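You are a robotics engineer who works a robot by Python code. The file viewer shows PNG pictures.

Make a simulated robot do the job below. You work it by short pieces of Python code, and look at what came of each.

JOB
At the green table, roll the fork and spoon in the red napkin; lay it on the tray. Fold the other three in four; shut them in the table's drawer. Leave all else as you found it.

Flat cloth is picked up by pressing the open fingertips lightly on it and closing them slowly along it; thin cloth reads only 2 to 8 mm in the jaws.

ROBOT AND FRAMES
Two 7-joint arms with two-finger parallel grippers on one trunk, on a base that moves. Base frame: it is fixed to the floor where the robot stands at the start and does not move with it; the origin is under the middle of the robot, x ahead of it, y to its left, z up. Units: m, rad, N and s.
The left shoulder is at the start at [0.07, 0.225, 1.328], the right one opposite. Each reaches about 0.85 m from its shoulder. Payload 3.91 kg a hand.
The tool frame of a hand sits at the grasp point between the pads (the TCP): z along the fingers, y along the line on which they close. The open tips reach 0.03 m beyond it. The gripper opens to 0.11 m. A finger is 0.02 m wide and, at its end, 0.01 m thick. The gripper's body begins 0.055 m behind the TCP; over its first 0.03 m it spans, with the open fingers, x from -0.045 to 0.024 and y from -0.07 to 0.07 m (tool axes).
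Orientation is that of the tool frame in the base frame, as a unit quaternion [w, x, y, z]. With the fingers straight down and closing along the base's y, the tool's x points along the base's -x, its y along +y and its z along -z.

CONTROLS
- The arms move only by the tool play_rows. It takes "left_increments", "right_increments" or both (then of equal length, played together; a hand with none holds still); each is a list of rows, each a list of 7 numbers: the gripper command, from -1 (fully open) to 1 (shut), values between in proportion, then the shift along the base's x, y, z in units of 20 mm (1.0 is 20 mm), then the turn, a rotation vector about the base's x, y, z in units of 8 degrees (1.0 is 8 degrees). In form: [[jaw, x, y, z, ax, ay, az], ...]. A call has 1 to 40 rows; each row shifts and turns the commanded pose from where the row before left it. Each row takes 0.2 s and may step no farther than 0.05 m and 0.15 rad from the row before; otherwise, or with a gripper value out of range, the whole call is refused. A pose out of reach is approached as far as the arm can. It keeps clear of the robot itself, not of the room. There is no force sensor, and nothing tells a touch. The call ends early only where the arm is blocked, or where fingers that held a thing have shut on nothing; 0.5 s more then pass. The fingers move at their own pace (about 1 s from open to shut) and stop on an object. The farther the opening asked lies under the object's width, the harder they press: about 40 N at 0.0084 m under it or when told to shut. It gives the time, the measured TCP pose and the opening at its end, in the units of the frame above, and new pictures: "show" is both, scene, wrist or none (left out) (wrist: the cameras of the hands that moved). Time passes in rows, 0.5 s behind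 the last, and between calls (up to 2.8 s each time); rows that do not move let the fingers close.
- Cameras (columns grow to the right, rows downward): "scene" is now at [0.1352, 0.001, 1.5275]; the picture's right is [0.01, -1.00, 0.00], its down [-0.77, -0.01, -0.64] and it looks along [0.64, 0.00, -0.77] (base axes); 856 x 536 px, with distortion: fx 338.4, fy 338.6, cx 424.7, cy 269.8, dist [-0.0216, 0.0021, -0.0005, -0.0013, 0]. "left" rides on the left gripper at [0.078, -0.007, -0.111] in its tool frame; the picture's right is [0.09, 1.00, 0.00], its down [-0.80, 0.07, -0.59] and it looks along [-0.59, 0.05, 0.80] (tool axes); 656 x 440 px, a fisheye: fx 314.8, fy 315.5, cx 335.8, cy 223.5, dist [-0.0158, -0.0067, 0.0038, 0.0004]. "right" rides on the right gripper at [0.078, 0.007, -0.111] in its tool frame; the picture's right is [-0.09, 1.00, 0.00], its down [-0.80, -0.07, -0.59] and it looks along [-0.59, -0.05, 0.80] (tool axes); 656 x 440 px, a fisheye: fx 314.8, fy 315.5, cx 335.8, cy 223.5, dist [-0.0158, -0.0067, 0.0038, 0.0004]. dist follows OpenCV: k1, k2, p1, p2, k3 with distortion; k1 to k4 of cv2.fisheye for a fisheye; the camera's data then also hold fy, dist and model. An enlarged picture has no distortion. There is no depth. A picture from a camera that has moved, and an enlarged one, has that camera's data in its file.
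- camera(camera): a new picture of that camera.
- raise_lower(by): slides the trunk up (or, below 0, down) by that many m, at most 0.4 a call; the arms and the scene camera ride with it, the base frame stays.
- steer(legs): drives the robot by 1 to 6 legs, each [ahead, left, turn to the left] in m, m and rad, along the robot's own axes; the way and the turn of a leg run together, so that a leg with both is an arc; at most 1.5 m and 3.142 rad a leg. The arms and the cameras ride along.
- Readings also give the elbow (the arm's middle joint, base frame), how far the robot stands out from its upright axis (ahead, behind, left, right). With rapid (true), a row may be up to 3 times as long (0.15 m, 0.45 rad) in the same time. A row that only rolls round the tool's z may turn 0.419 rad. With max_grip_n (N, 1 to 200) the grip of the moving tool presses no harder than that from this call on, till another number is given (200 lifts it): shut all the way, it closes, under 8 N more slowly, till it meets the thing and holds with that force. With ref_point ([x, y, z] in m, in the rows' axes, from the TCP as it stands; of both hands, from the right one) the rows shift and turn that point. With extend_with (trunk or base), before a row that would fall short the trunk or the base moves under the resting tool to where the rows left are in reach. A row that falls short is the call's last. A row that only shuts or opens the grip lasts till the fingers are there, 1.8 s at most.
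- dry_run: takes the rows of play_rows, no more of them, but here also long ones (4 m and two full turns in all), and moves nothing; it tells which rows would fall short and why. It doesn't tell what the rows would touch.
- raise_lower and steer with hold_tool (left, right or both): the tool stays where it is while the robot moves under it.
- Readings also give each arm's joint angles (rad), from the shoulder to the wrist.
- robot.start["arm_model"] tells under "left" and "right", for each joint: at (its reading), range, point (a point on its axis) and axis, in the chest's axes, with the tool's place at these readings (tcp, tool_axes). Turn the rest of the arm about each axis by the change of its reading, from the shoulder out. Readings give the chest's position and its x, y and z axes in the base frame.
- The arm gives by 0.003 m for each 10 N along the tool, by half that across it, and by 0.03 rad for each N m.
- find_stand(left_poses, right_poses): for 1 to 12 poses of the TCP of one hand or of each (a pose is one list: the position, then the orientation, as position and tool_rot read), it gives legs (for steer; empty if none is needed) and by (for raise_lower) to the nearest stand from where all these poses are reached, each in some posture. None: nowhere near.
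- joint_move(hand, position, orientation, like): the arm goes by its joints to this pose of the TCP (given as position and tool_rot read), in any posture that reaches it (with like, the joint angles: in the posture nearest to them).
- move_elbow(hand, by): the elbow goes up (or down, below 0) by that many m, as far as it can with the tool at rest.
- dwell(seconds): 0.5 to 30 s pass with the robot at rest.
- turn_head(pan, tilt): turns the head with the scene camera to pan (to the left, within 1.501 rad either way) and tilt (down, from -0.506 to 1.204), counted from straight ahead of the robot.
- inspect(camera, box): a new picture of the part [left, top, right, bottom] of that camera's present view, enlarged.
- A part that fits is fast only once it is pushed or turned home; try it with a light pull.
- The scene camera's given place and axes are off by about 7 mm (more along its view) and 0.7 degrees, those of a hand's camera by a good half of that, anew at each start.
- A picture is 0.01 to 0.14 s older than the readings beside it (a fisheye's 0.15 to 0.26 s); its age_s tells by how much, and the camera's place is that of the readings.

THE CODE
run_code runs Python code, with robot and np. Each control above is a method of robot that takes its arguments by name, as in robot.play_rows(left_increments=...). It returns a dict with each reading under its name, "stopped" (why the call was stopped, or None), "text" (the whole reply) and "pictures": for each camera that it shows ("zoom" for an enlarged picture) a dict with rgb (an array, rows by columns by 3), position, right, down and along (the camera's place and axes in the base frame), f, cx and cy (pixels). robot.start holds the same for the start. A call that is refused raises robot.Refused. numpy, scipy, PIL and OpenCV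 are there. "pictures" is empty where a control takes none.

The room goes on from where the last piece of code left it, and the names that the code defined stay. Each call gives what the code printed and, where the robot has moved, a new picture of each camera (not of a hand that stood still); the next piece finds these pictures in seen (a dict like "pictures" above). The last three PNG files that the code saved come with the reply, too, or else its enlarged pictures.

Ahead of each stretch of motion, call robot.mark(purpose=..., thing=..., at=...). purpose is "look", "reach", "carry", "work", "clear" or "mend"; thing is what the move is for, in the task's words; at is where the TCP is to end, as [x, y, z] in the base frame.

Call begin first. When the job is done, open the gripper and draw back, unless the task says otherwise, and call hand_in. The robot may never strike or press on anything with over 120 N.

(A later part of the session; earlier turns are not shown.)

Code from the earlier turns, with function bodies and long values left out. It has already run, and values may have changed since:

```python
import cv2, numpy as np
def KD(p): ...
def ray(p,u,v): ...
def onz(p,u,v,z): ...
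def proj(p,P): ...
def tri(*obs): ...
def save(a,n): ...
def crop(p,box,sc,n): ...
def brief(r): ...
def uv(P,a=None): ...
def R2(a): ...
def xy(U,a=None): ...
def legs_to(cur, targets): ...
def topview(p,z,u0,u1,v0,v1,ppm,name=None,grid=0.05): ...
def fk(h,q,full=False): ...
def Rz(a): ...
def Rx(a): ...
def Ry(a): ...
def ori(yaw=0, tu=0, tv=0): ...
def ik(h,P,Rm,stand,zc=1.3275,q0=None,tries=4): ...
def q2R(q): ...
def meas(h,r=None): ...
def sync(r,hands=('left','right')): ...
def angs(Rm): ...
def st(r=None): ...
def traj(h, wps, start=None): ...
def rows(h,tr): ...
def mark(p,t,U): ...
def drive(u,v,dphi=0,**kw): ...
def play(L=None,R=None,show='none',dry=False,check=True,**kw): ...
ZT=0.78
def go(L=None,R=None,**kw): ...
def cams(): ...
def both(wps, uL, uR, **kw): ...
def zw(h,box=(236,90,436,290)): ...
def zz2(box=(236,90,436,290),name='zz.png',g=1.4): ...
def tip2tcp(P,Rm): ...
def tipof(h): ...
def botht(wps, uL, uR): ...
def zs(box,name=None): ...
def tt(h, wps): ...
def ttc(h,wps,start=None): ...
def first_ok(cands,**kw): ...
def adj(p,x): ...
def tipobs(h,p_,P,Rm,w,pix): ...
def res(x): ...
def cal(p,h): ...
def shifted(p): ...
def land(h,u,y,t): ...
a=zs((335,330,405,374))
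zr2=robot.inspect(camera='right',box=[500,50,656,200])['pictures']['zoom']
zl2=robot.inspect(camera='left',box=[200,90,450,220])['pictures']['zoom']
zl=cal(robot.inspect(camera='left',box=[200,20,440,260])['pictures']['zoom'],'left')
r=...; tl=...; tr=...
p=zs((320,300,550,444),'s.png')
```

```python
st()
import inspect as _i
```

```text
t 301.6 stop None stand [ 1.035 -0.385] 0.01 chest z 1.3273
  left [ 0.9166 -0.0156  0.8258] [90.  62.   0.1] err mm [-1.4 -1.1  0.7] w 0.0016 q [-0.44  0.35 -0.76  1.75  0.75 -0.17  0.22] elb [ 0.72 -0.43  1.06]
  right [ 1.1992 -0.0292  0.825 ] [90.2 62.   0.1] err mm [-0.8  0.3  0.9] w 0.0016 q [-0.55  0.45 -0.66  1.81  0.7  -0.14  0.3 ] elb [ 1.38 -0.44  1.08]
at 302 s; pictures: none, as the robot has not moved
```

```python
p=zs((320,300,550,444),'s.png')
c=cams()
save(np.clip(np.hstack([c['left']['rgb'],c['right']['rgb']]).astype(float)*1.3,0,255),'w.png')
sc=robot.camera(camera='scene')['pictures']['scene'];save(sc['rgb'],'sc.png')
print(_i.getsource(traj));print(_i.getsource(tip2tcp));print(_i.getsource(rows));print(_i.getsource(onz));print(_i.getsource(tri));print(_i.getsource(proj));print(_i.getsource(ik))
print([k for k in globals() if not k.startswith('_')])
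```

```text
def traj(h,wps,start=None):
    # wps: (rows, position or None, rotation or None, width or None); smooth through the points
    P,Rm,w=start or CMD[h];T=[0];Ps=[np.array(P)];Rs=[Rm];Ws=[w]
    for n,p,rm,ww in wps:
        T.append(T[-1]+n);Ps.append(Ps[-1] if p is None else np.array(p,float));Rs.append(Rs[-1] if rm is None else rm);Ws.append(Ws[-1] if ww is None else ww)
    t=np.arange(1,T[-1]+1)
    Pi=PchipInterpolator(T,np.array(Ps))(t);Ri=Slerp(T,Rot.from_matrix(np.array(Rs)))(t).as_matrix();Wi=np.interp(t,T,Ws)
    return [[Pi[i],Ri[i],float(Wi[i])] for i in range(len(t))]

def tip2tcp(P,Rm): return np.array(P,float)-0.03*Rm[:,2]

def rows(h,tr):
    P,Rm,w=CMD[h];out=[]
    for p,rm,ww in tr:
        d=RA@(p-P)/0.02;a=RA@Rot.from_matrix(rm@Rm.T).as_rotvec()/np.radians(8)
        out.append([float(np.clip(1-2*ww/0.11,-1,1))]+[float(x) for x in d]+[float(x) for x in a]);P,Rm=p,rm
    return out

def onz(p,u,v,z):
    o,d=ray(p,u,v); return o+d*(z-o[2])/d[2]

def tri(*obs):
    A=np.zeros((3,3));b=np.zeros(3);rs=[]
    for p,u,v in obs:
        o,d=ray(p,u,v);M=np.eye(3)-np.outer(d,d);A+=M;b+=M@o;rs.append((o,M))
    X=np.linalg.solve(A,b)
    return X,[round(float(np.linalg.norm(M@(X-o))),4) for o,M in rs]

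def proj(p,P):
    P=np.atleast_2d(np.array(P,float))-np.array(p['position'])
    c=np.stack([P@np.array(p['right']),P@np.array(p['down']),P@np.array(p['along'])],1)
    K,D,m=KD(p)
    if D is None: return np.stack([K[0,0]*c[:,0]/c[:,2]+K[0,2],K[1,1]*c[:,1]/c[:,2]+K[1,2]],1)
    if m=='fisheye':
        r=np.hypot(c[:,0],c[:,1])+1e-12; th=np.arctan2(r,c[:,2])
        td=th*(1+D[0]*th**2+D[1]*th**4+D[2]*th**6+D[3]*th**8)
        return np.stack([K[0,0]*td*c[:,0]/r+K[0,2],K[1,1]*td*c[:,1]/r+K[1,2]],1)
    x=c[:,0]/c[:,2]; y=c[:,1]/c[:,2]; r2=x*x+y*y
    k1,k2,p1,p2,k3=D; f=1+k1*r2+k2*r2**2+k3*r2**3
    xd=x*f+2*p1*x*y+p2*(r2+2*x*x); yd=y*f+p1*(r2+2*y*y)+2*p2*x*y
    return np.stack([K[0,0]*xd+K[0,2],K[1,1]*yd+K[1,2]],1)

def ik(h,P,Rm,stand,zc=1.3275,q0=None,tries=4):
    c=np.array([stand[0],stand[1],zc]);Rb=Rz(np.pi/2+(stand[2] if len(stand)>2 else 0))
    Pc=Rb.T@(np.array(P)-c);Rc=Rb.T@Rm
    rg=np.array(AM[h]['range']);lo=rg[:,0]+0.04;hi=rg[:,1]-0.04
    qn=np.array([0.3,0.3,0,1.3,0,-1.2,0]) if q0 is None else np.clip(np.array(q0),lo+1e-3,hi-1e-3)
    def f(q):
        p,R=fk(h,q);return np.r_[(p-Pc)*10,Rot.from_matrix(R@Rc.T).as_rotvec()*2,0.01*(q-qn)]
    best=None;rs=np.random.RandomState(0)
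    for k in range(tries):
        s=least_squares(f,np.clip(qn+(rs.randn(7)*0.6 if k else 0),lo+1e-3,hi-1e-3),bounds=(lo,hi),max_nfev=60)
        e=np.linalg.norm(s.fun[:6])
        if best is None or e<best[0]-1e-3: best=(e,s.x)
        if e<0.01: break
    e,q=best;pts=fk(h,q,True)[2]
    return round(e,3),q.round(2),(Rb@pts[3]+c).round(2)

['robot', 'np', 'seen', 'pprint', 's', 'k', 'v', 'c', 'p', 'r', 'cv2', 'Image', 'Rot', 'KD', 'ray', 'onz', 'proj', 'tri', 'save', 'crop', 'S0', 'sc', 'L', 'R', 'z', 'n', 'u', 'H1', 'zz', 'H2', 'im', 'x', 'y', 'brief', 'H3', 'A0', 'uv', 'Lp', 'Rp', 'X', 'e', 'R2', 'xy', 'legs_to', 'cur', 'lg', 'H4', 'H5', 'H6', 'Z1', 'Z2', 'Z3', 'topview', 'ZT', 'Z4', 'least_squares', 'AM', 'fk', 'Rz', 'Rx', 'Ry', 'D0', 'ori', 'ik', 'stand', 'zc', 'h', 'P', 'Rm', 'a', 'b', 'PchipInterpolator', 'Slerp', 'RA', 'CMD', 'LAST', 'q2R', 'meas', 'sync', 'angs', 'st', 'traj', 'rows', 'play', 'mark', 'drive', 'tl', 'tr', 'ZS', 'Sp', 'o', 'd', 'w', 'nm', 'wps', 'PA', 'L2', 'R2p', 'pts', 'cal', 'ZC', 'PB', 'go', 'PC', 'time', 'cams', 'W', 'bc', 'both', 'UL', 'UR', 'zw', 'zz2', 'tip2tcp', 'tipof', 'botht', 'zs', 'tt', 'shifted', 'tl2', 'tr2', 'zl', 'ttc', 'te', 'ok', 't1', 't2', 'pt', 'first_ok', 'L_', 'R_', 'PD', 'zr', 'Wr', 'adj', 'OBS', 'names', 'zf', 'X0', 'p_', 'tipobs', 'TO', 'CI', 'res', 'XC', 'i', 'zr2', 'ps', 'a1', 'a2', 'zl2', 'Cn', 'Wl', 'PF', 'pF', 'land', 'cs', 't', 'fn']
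at 302 s; pictures: s.png, w.png, sc.png
```

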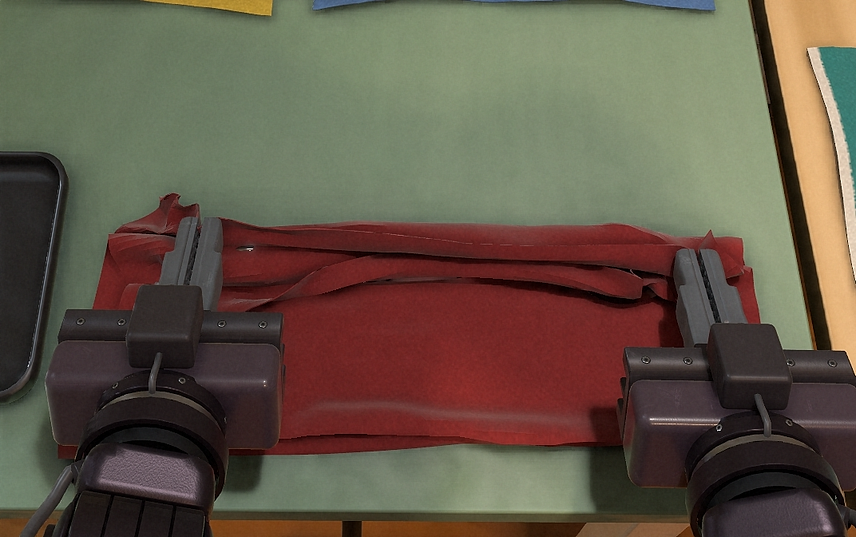

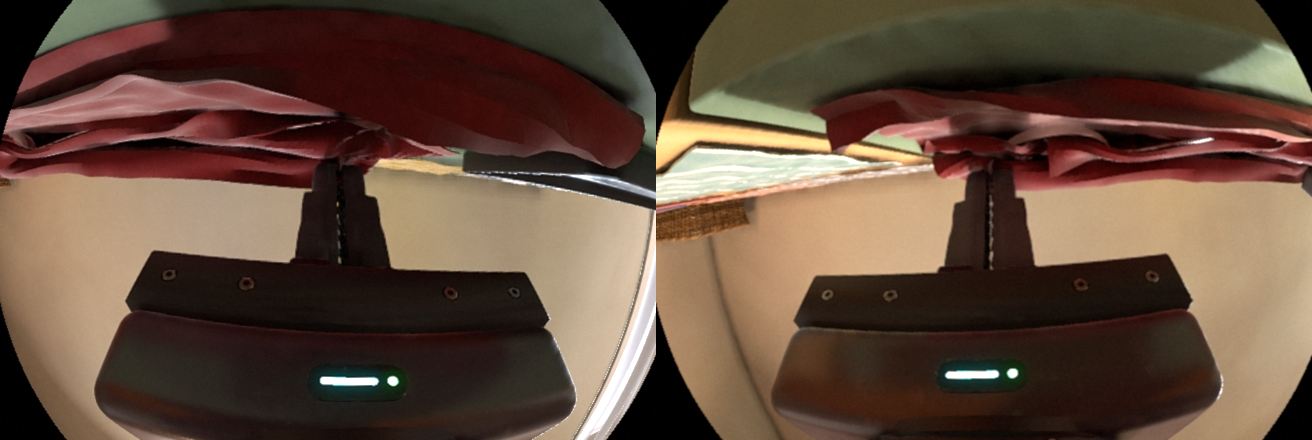

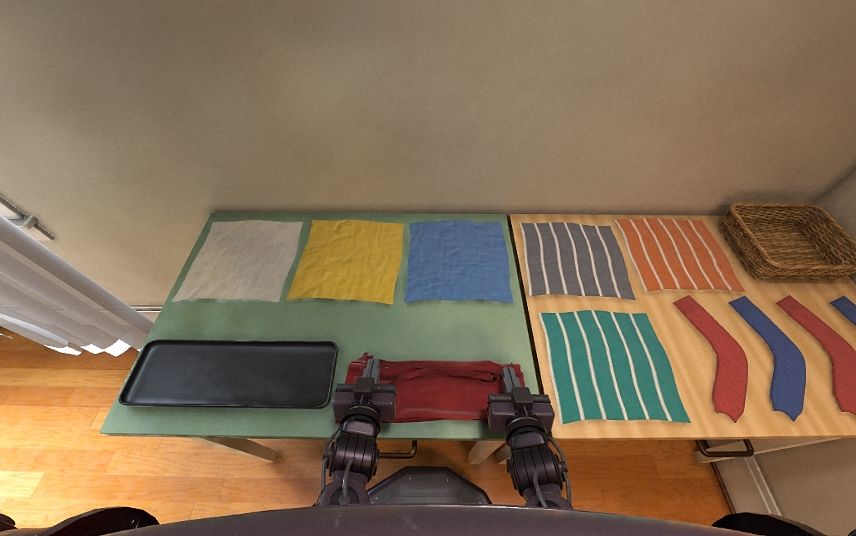

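```python
p1=zs((345,345,445,408));p2=zs((435,345,535,408))
save(np.clip(np.vstack([p1['rgb'],p2['rgb']]).astype(float)*1.5,0,255),'a.png')
a=zw('left',(0,40,400,240));b=zw('right',(256,40,656,240))
save(np.clip(np.vstack([a[::-1,::-1],b[::-1,::-1]]).astype(float)*1.5,0,255),'b.png')
topview(shifted(p),ZT+0.01,0.82,1.28,-0.14,0.10,2000,'c.png')
```

```text
at 302 s; pictures: a.png, b.png, c.png
```

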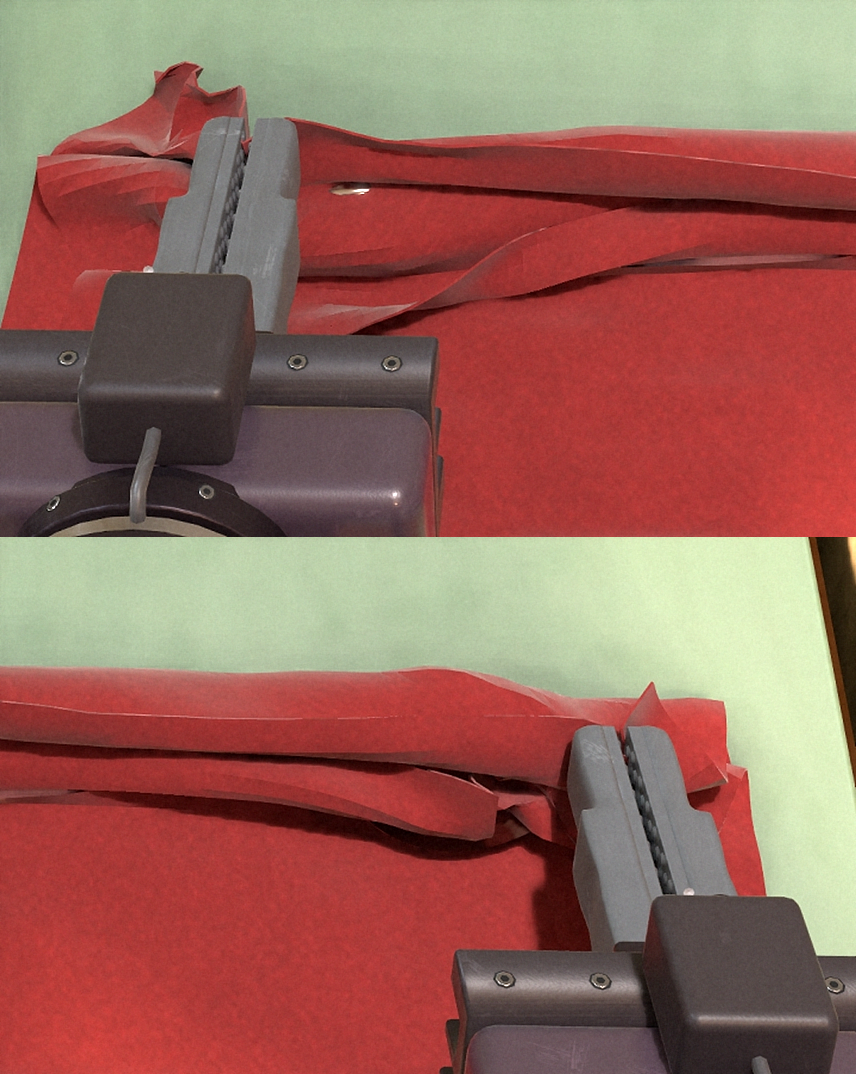

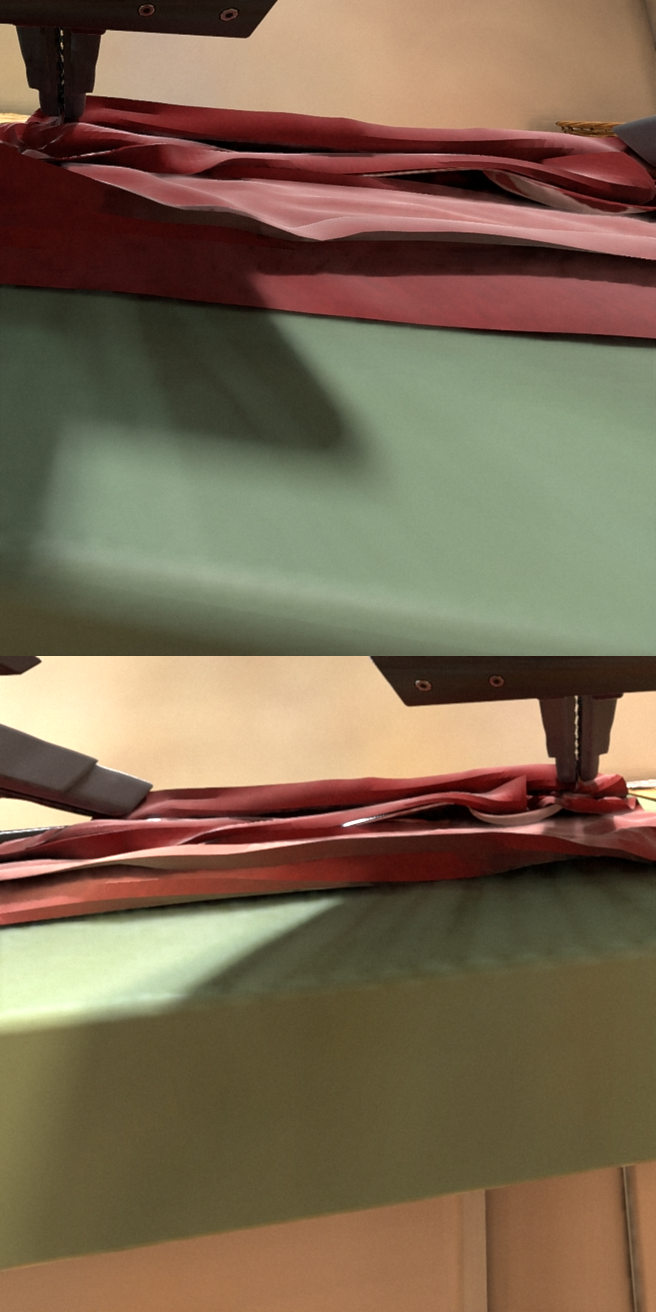

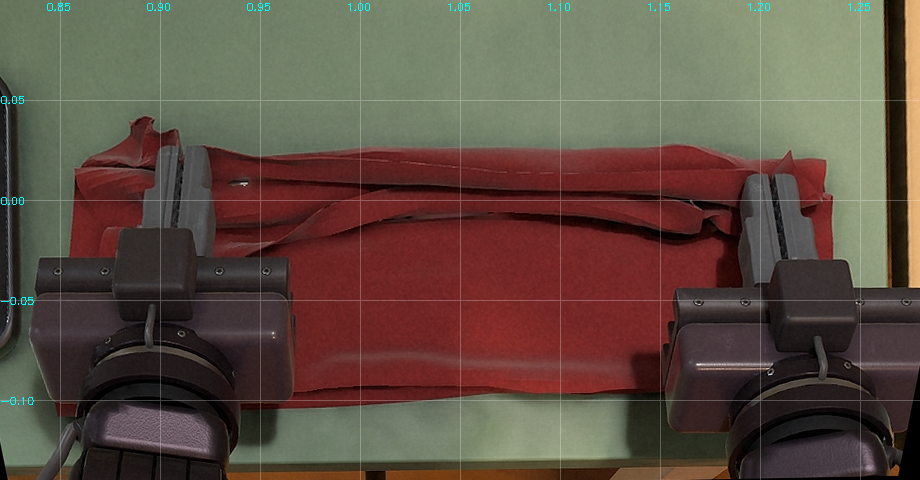

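```python
mark('work','red napkin: lay the flap over the fork and spoon',(0.915,-0.02,0.82))
L=tt('left',[(4,(0.915,0.004,0.023),(90,62),None),(1,None,None,None)])
R=tt('right',[(4,(1.203,-0.010,0.021),(90,62),None),(1,None,None,None)])
go(L,R)
zs((320,300,550,444),'s.png')
```

```text
left rows 5 max step 0.0048 0.0
right rows 5 max step 0.0048 0.0
every row is in reach
NOTE ["left joints allow a turn about the tool's z of: [3.665, -2.618]", "right joints allow a turn about the tool's z of: [3.142, -3.665]"]
t 302.8 stop None stand [ 1.035 -0.385] 0.01 chest z 1.3273
  left [ 0.9153 -0.0239  0.8193] [90.1 61.9 -0.1] err mm [ 0.3 -1.4  2.2] w 0.0016 q [-0.46  0.35 -0.76  1.73  0.75 -0.14  0.24] elb [ 0.72 -0.43  1.06]
  right [ 1.2015 -0.0363  0.8161] [90.1 62.   0.1] err mm [-1.5  0.2  1. ] w 0.0016 q [-0.55  0.45 -0.66  1.78  0.7  -0.11  0.32] elb [ 1.38 -0.44  1.08]
at 303 s; pictures: scene, right, left, s.png
```

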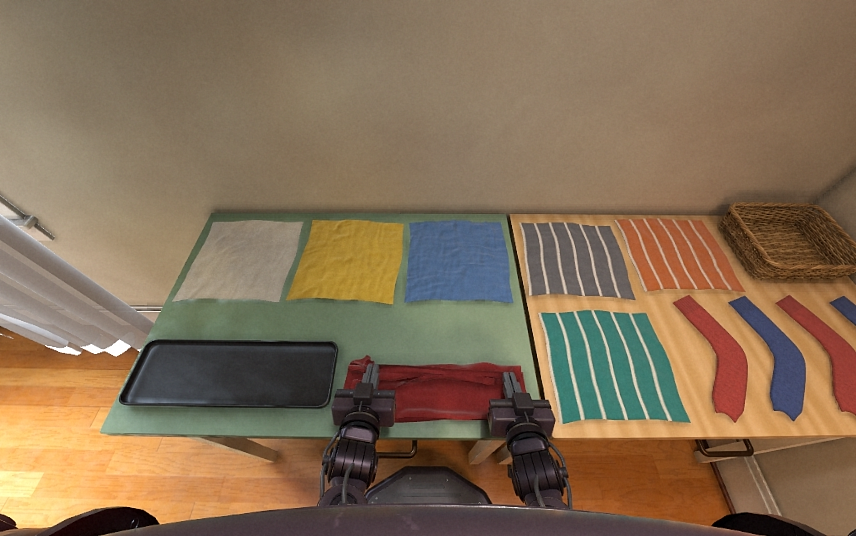

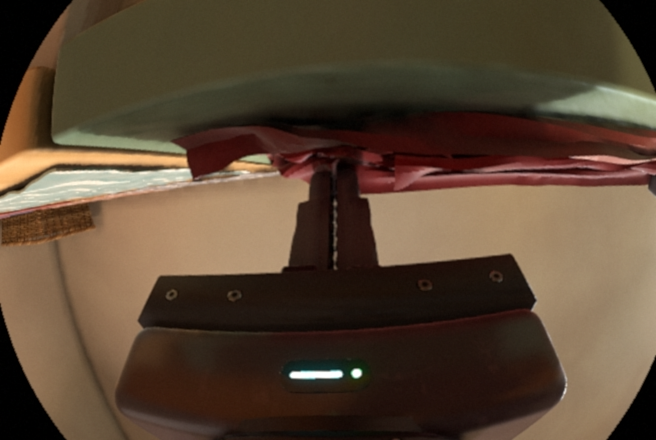

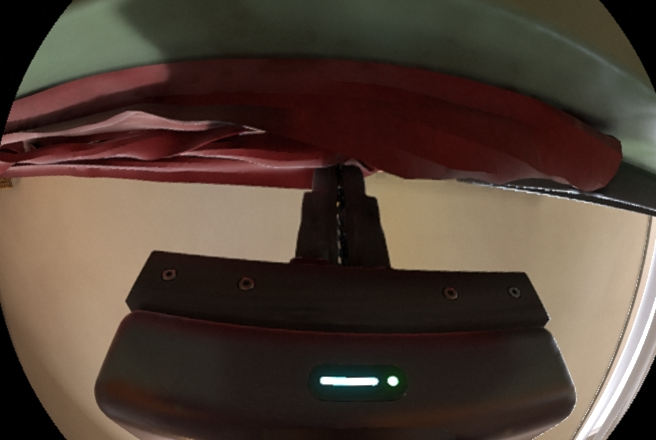

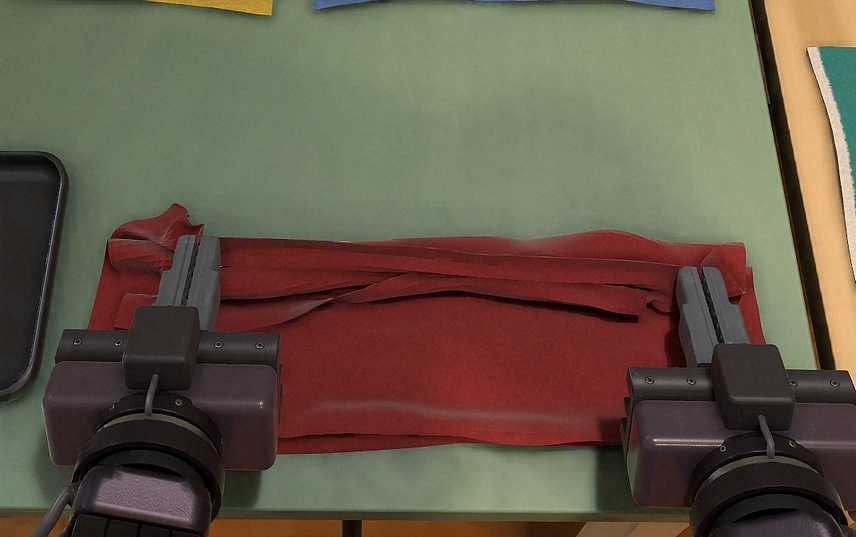

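```python
mark('clear','red napkin: let go of the flap',(0.89,-0.11,0.86))
L=tt('left',[(1,None,None,0.02),(2,(0.915,0.002,0.030),(90,60),0.02),(3,(0.905,-0.03,0.06),(90,52),0.025),(5,(0.885,-0.085,0.055),(90,45),0.03)])
R=tt('right',[(1,None,None,0.02),(2,(1.203,-0.012,0.028),(90,60),0.02),(3,(1.207,-0.04,0.06),(90,52),0.025),(5,(1.215,-0.08,0.055),(90,45),0.03)])
go(L,R)
p=zs((320,300,550,444),'s.png')
topview(shifted(p),ZT+0.003,0.82,1.28,-0.14,0.10,2000,'c.png')
```

```text
left rows 11 max step 0.0193 0.047
right rows 11 max step 0.0189 0.047
every row is in reach
NOTE ["left joints allow a turn about the tool's z of: [3.316, -3.142]", "right joints allow a turn about the tool's z of: [3.142, -3.491]"]
t 306.2 stop None stand [ 1.035 -0.385] 0.01 chest z 1.3277
  left [ 0.8838 -0.1082  0.8585] [89.8 44.7 -0.1] err mm [-1.2 -2.   2.3] w 0.0286 q [-0.72  0.54 -0.72  2.13  0.78 -0.48  0.15] elb [ 0.67 -0.48  1.12]
  right [ 1.2143 -0.101   0.8576] [89.9 44.8 -0.1] err mm [-0.7  0.2  1.4] w 0.0287 q [-0.76  0.61 -0.62  2.15  0.7  -0.49  0.26] elb [ 1.42 -0.47  1.13]
at 306 s; pictures: scene, right, left, s.png, c.png
```

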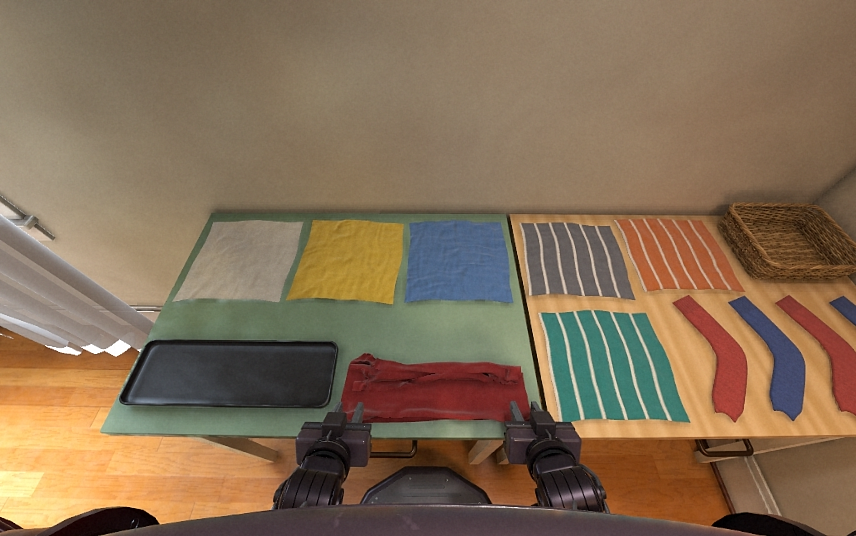

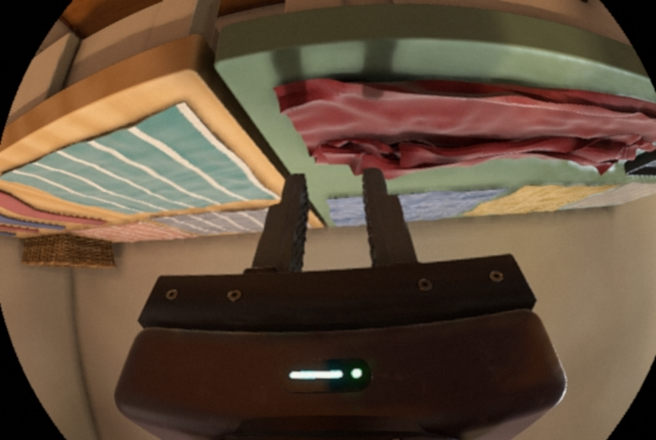

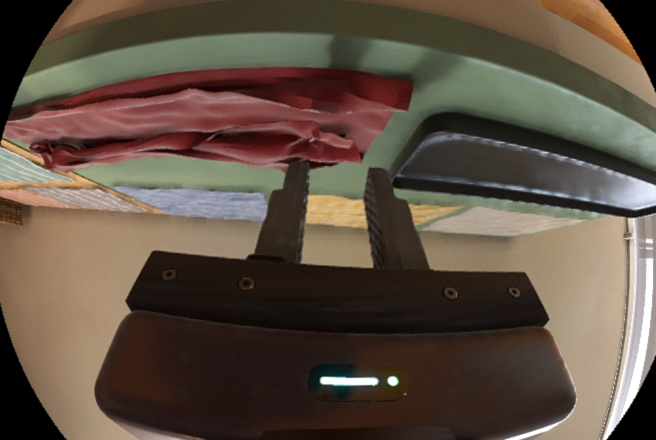

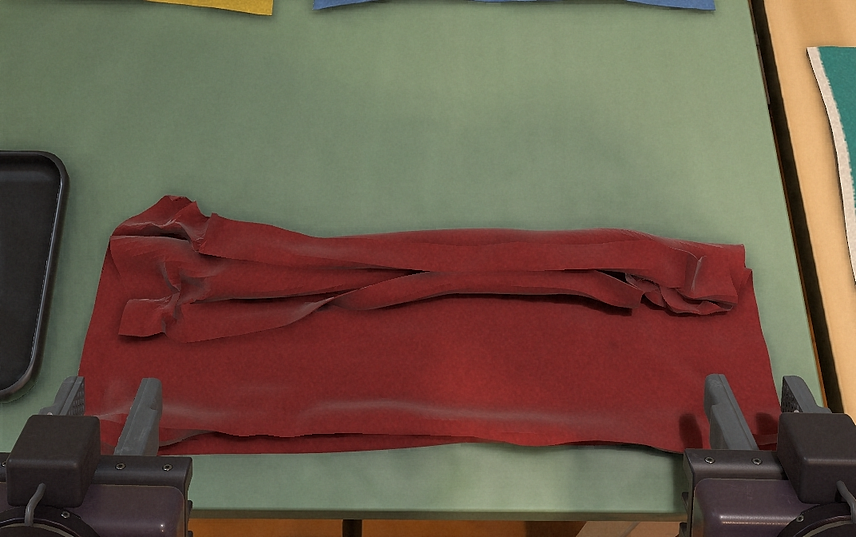

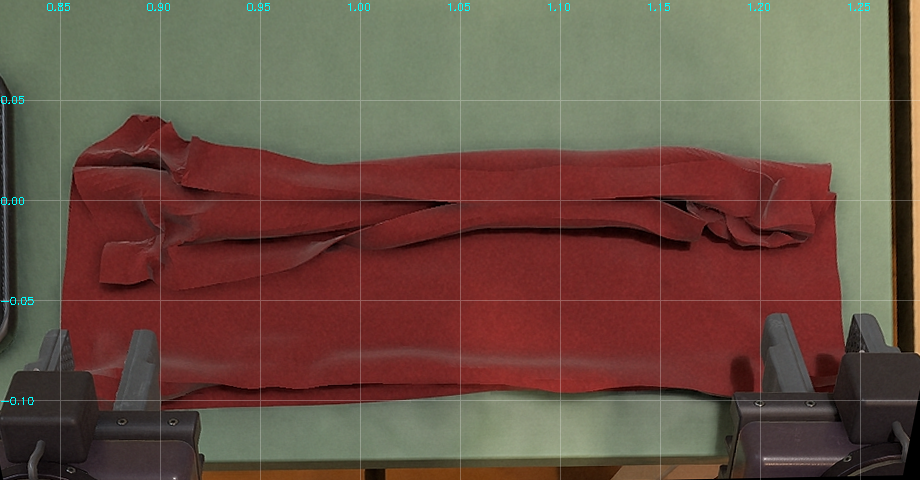

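```python
def wz(h,box):
    p=robot.inspect(camera=h,box=list(box))['pictures']['zoom'];return cal(p,h)
pl=wz('left',(250,30,450,170));pr=wz('right',(230,40,430,180))
a=topview(pl,ZT+0.001,0.83,0.95,-0.14,-0.04,5000,None,0.01);b=topview(pr,ZT+0.001,1.15,1.27,-0.14,-0.04,5000,None,0.01)
save(np.clip(np.hstack([a,b]).astype(float)*1.4,0,255),'a.png')
save(np.clip(np.hstack([pl['rgb'][::-1,::-1],pr['rgb'][::-1,::-1]]).astype(float)*1.5,0,255),'b.png')
```

```text
at 306 s; pictures: a.png, b.png
```

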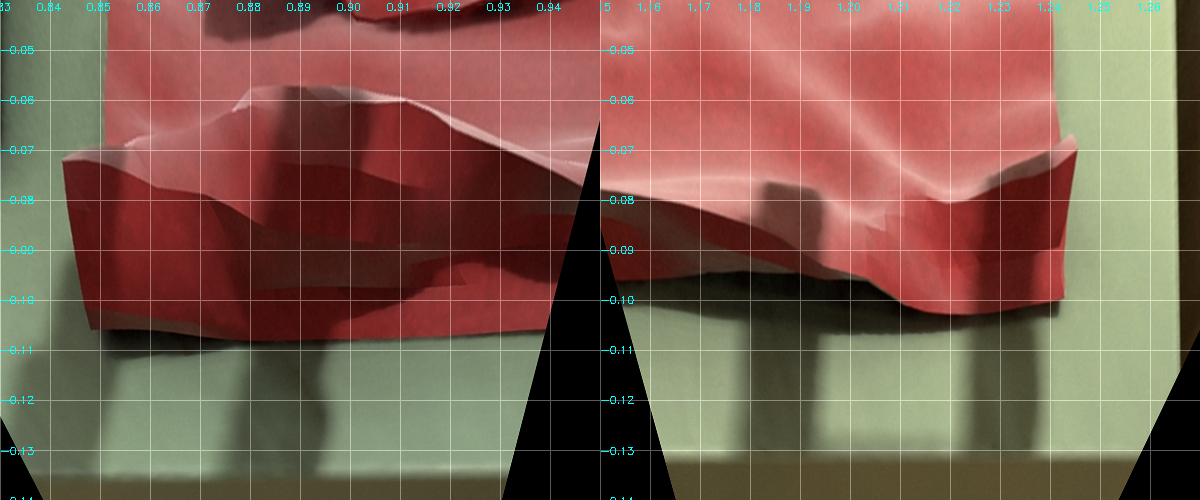

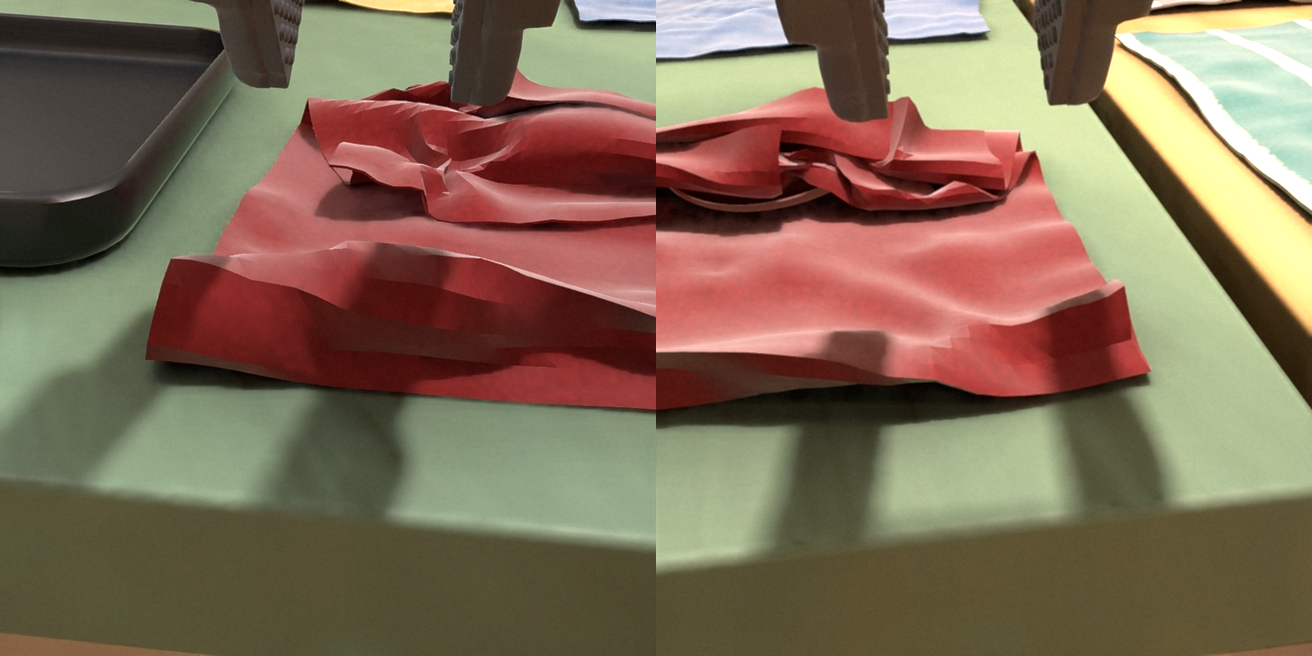

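```python
mark('reach','red napkin: near edge',(0.897,-0.118,0.804))
L=tt('left',[(4,(0.880,-0.094,0.022),(90,55),0.029),(3,(0.880,-0.094,0.007),None,0.029),(1,None,None,None),(6,(0.8935,-0.094,0.007),None,0.0),(2,None,None,0.0)])
R=tt('right',[(4,(1.219,-0.089,0.022),(90,55),0.029),(3,(1.219,-0.089,0.007),None,0.029),(1,None,None,None),(6,(1.2055,-0.089,0.007),None,0.0),(2,None,None,0.0)])
go(L,R,max_grip_n=40)
zz2();zs((320,300,550,444),'s.png')
```

```text
left rows 16 max step 0.0122 0.044
right rows 16 max step 0.0122 0.044
every row is in reach
NOTE ["left joints allow a turn about the tool's z of: [3.491, -3.142]", "right joints allow a turn about the tool's z of: [3.142, -3.665]"]
t 309.6 stop None stand [ 1.035 -0.385] 0.01 chest z 1.3262
  left [ 0.8924 -0.1205  0.8066] [90.3 55.1  0.4] err mm [-1.1 -1.9  2.4] w 0.0057 q [-0.68  0.46 -0.78  1.84  0.81 -0.13  0.26] elb [ 0.69 -0.48  1.1 ]
  right [ 1.2051 -0.1131  0.807 ] [89.9 55.  -0.1] err mm [-0.4  0.5  2.8] w 0.0016 q [-0.72  0.5  -0.69  1.87  0.75 -0.13  0.31] elb [ 1.39 -0.48  1.11]
at 310 s; pictures: scene, right, left, zz.png, s.png
```

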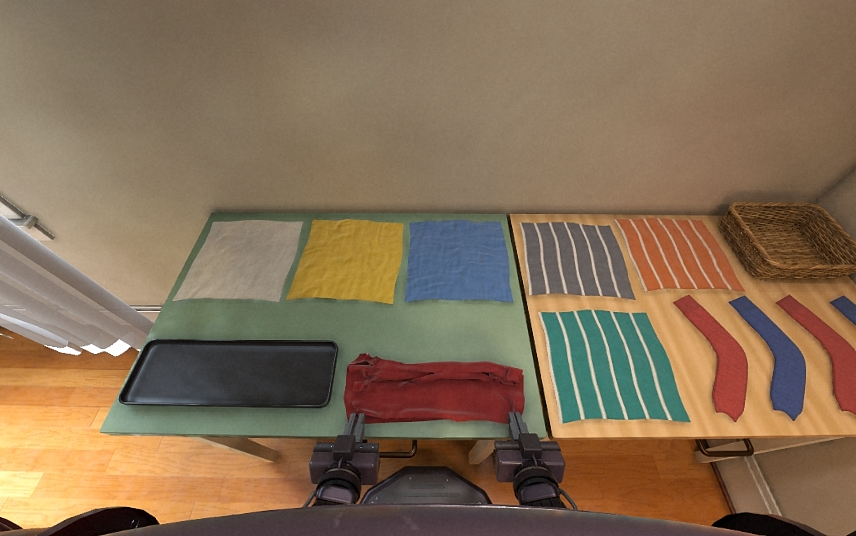

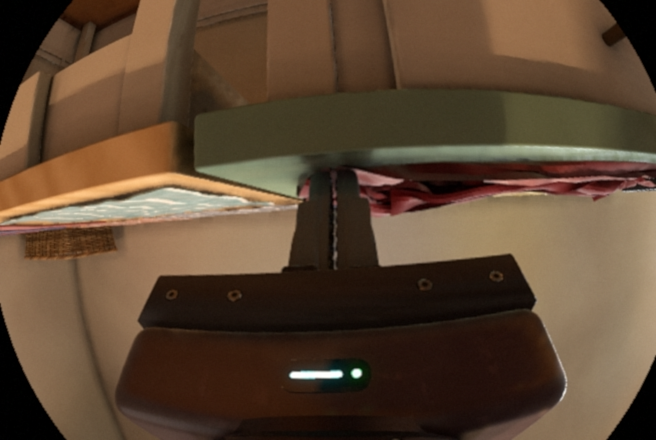

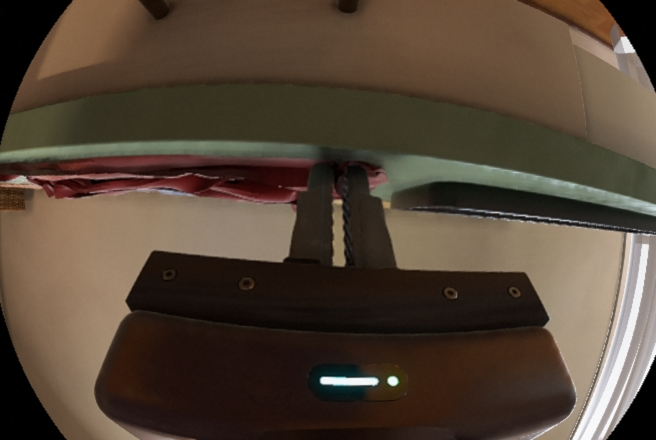

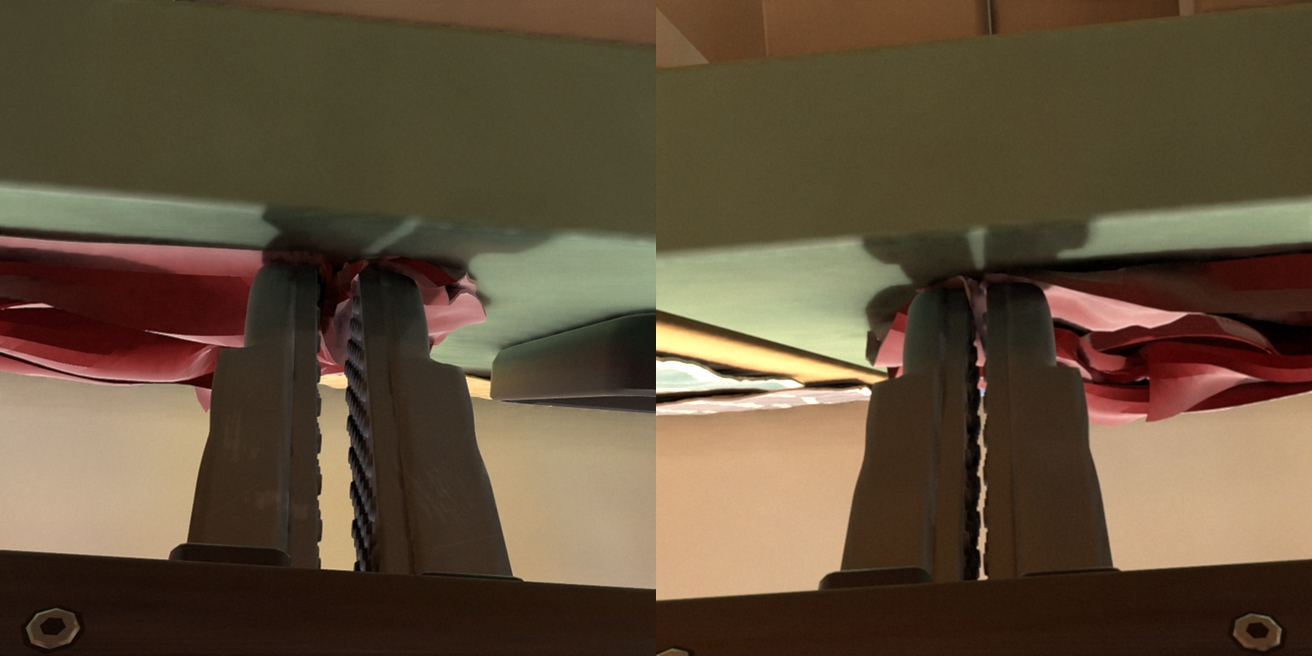

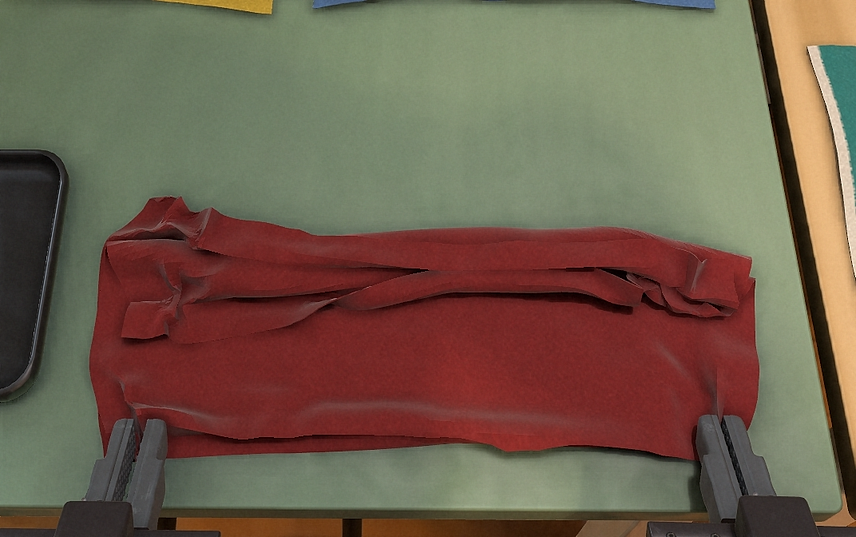

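```python
mark('work','red napkin: roll the near edge over the cutlery',(0.89,0.04,0.817))
L=tt('left',[(3,(0.892,-0.085,0.028),(90,52),None),(5,(0.890,-0.045,0.054),(90,36),None)])
R=tt('right',[(3,(1.207,-0.083,0.028),(90,52),None),(5,(1.209,-0.048,0.052),(90,36),None)])
go(L,R)
zz2();zs((320,300,550,444),'s.png')
```

```text
left rows 8 max step 0.0136 0.056
right rows 8 max step 0.0125 0.056
every row is in reach
NOTE ["left joints allow a turn about the tool's z of: [5.585, -1.92]", "right joints allow a turn about the tool's z of: [2.094, -4.712]"]
t 312.1 stop None stand [ 1.035 -0.385] 0.01 chest z 1.3269
  left [ 0.8886 -0.0646  0.8594] [90.1 35.8  0. ] err mm [-1.4 -2.   1.1] w 0.0056 q [-0.57  0.46 -0.64  2.13  0.66 -0.81  0.14] elb [ 0.69 -0.45  1.09]
  right [ 1.2081 -0.0651  0.8578] [90.  36.  -0.3] err mm [-0.9  0.5  1.5] w 0.0016 q [-0.62  0.56 -0.56  2.16  0.56 -0.8   0.28] elb [ 1.41 -0.45  1.11]
at 313 s; pictures: scene, right, left, zz.png, s.png
```

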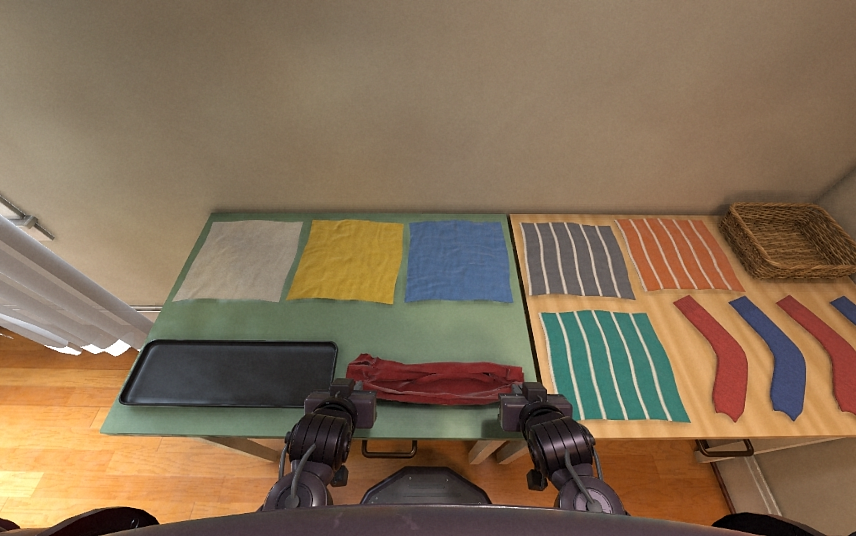

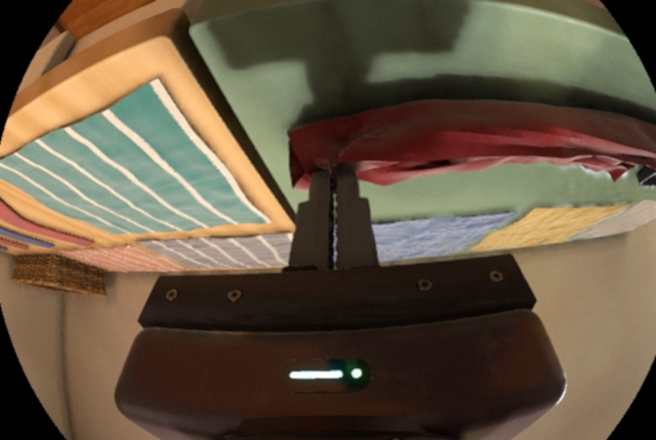

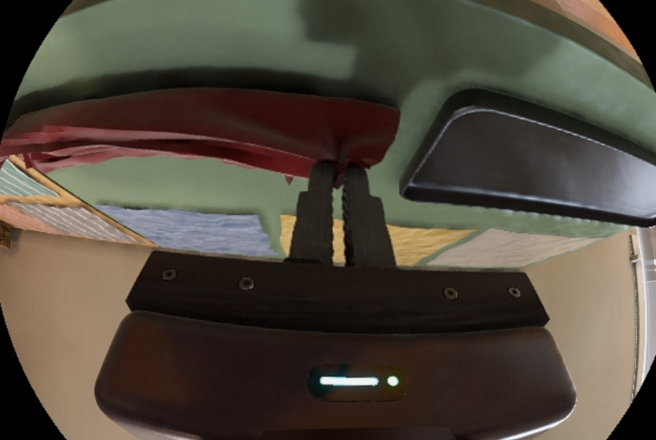

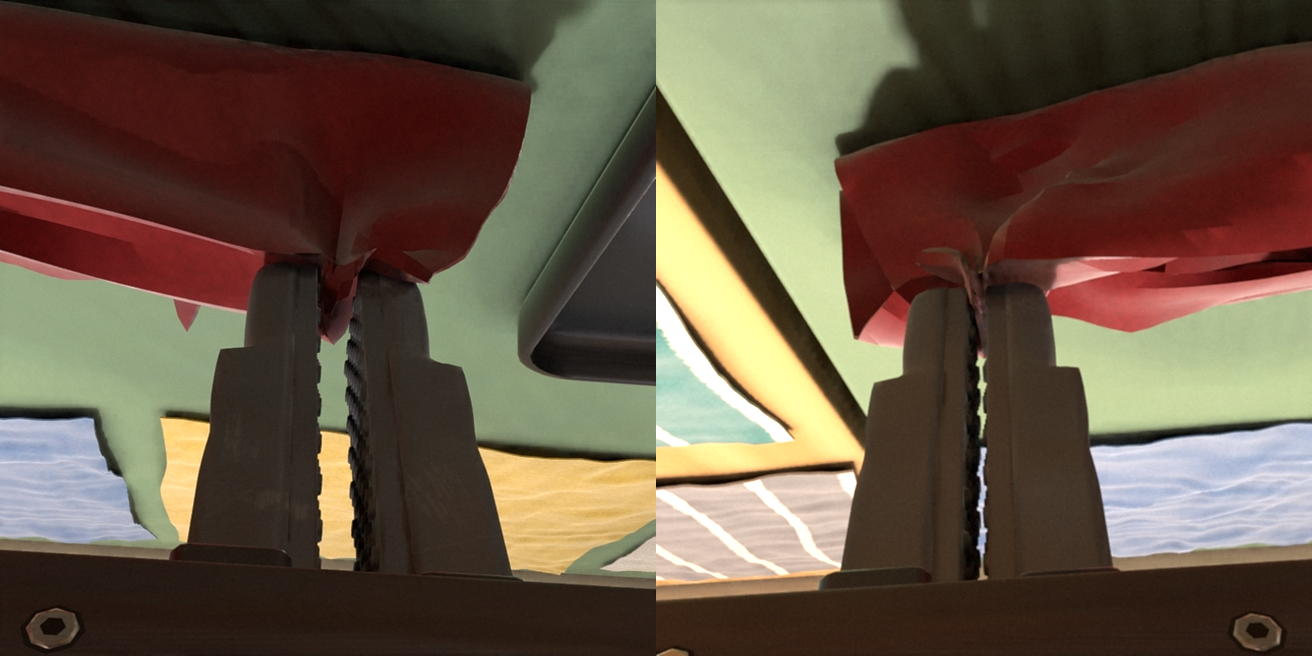

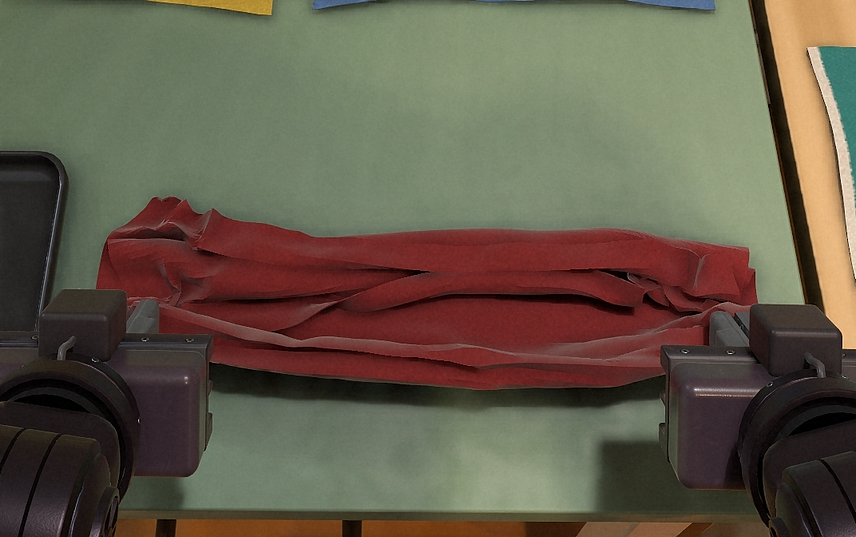

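```python
L=tt('left',[(4,(0.887,-0.012,0.058),(90,18),None),(5,(0.885,0.026,0.046),(90,0),None)])
R=tt('right',[(4,(1.212,-0.018,0.056),(90,18),None),(5,(1.214,0.018,0.044),(90,0),None)])
go(L,R)
zz2((186,40,486,290));zs((320,300,550,444),'s.png')
```

```text
left rows 9 max step 0.0112 0.079
right rows 9 max step 0.0104 0.079
every row is in reach
NOTE ["left joints allow a turn about the tool's z of: [0.0, -3.665]", "right joints allow a turn about the tool's z of: [3.84, 0.0]"]
t 316.2 stop None stand [ 1.035 -0.385] 0.01 chest z 1.3269
  left [0.8843 0.0246 0.8565] [90.1 -0.2 -0.2] err mm [-0.7 -1.4  0.5] w 0.0057 q [-0.11  0.03 -0.23  1.8   0.04 -1.68  0.19] elb [ 0.81 -0.33  1.03]
  right [1.2134 0.0199 0.8544] [89.9 -0.3 -0.1] err mm [-0.6  1.9  0.4] w 0.0016 q [-0.16 -0.   -0.09  1.83 -0.16 -1.68  0.25] elb [ 1.26 -0.34  1.03]
at 316 s; pictures: scene, right, left, zz.png, s.png
```

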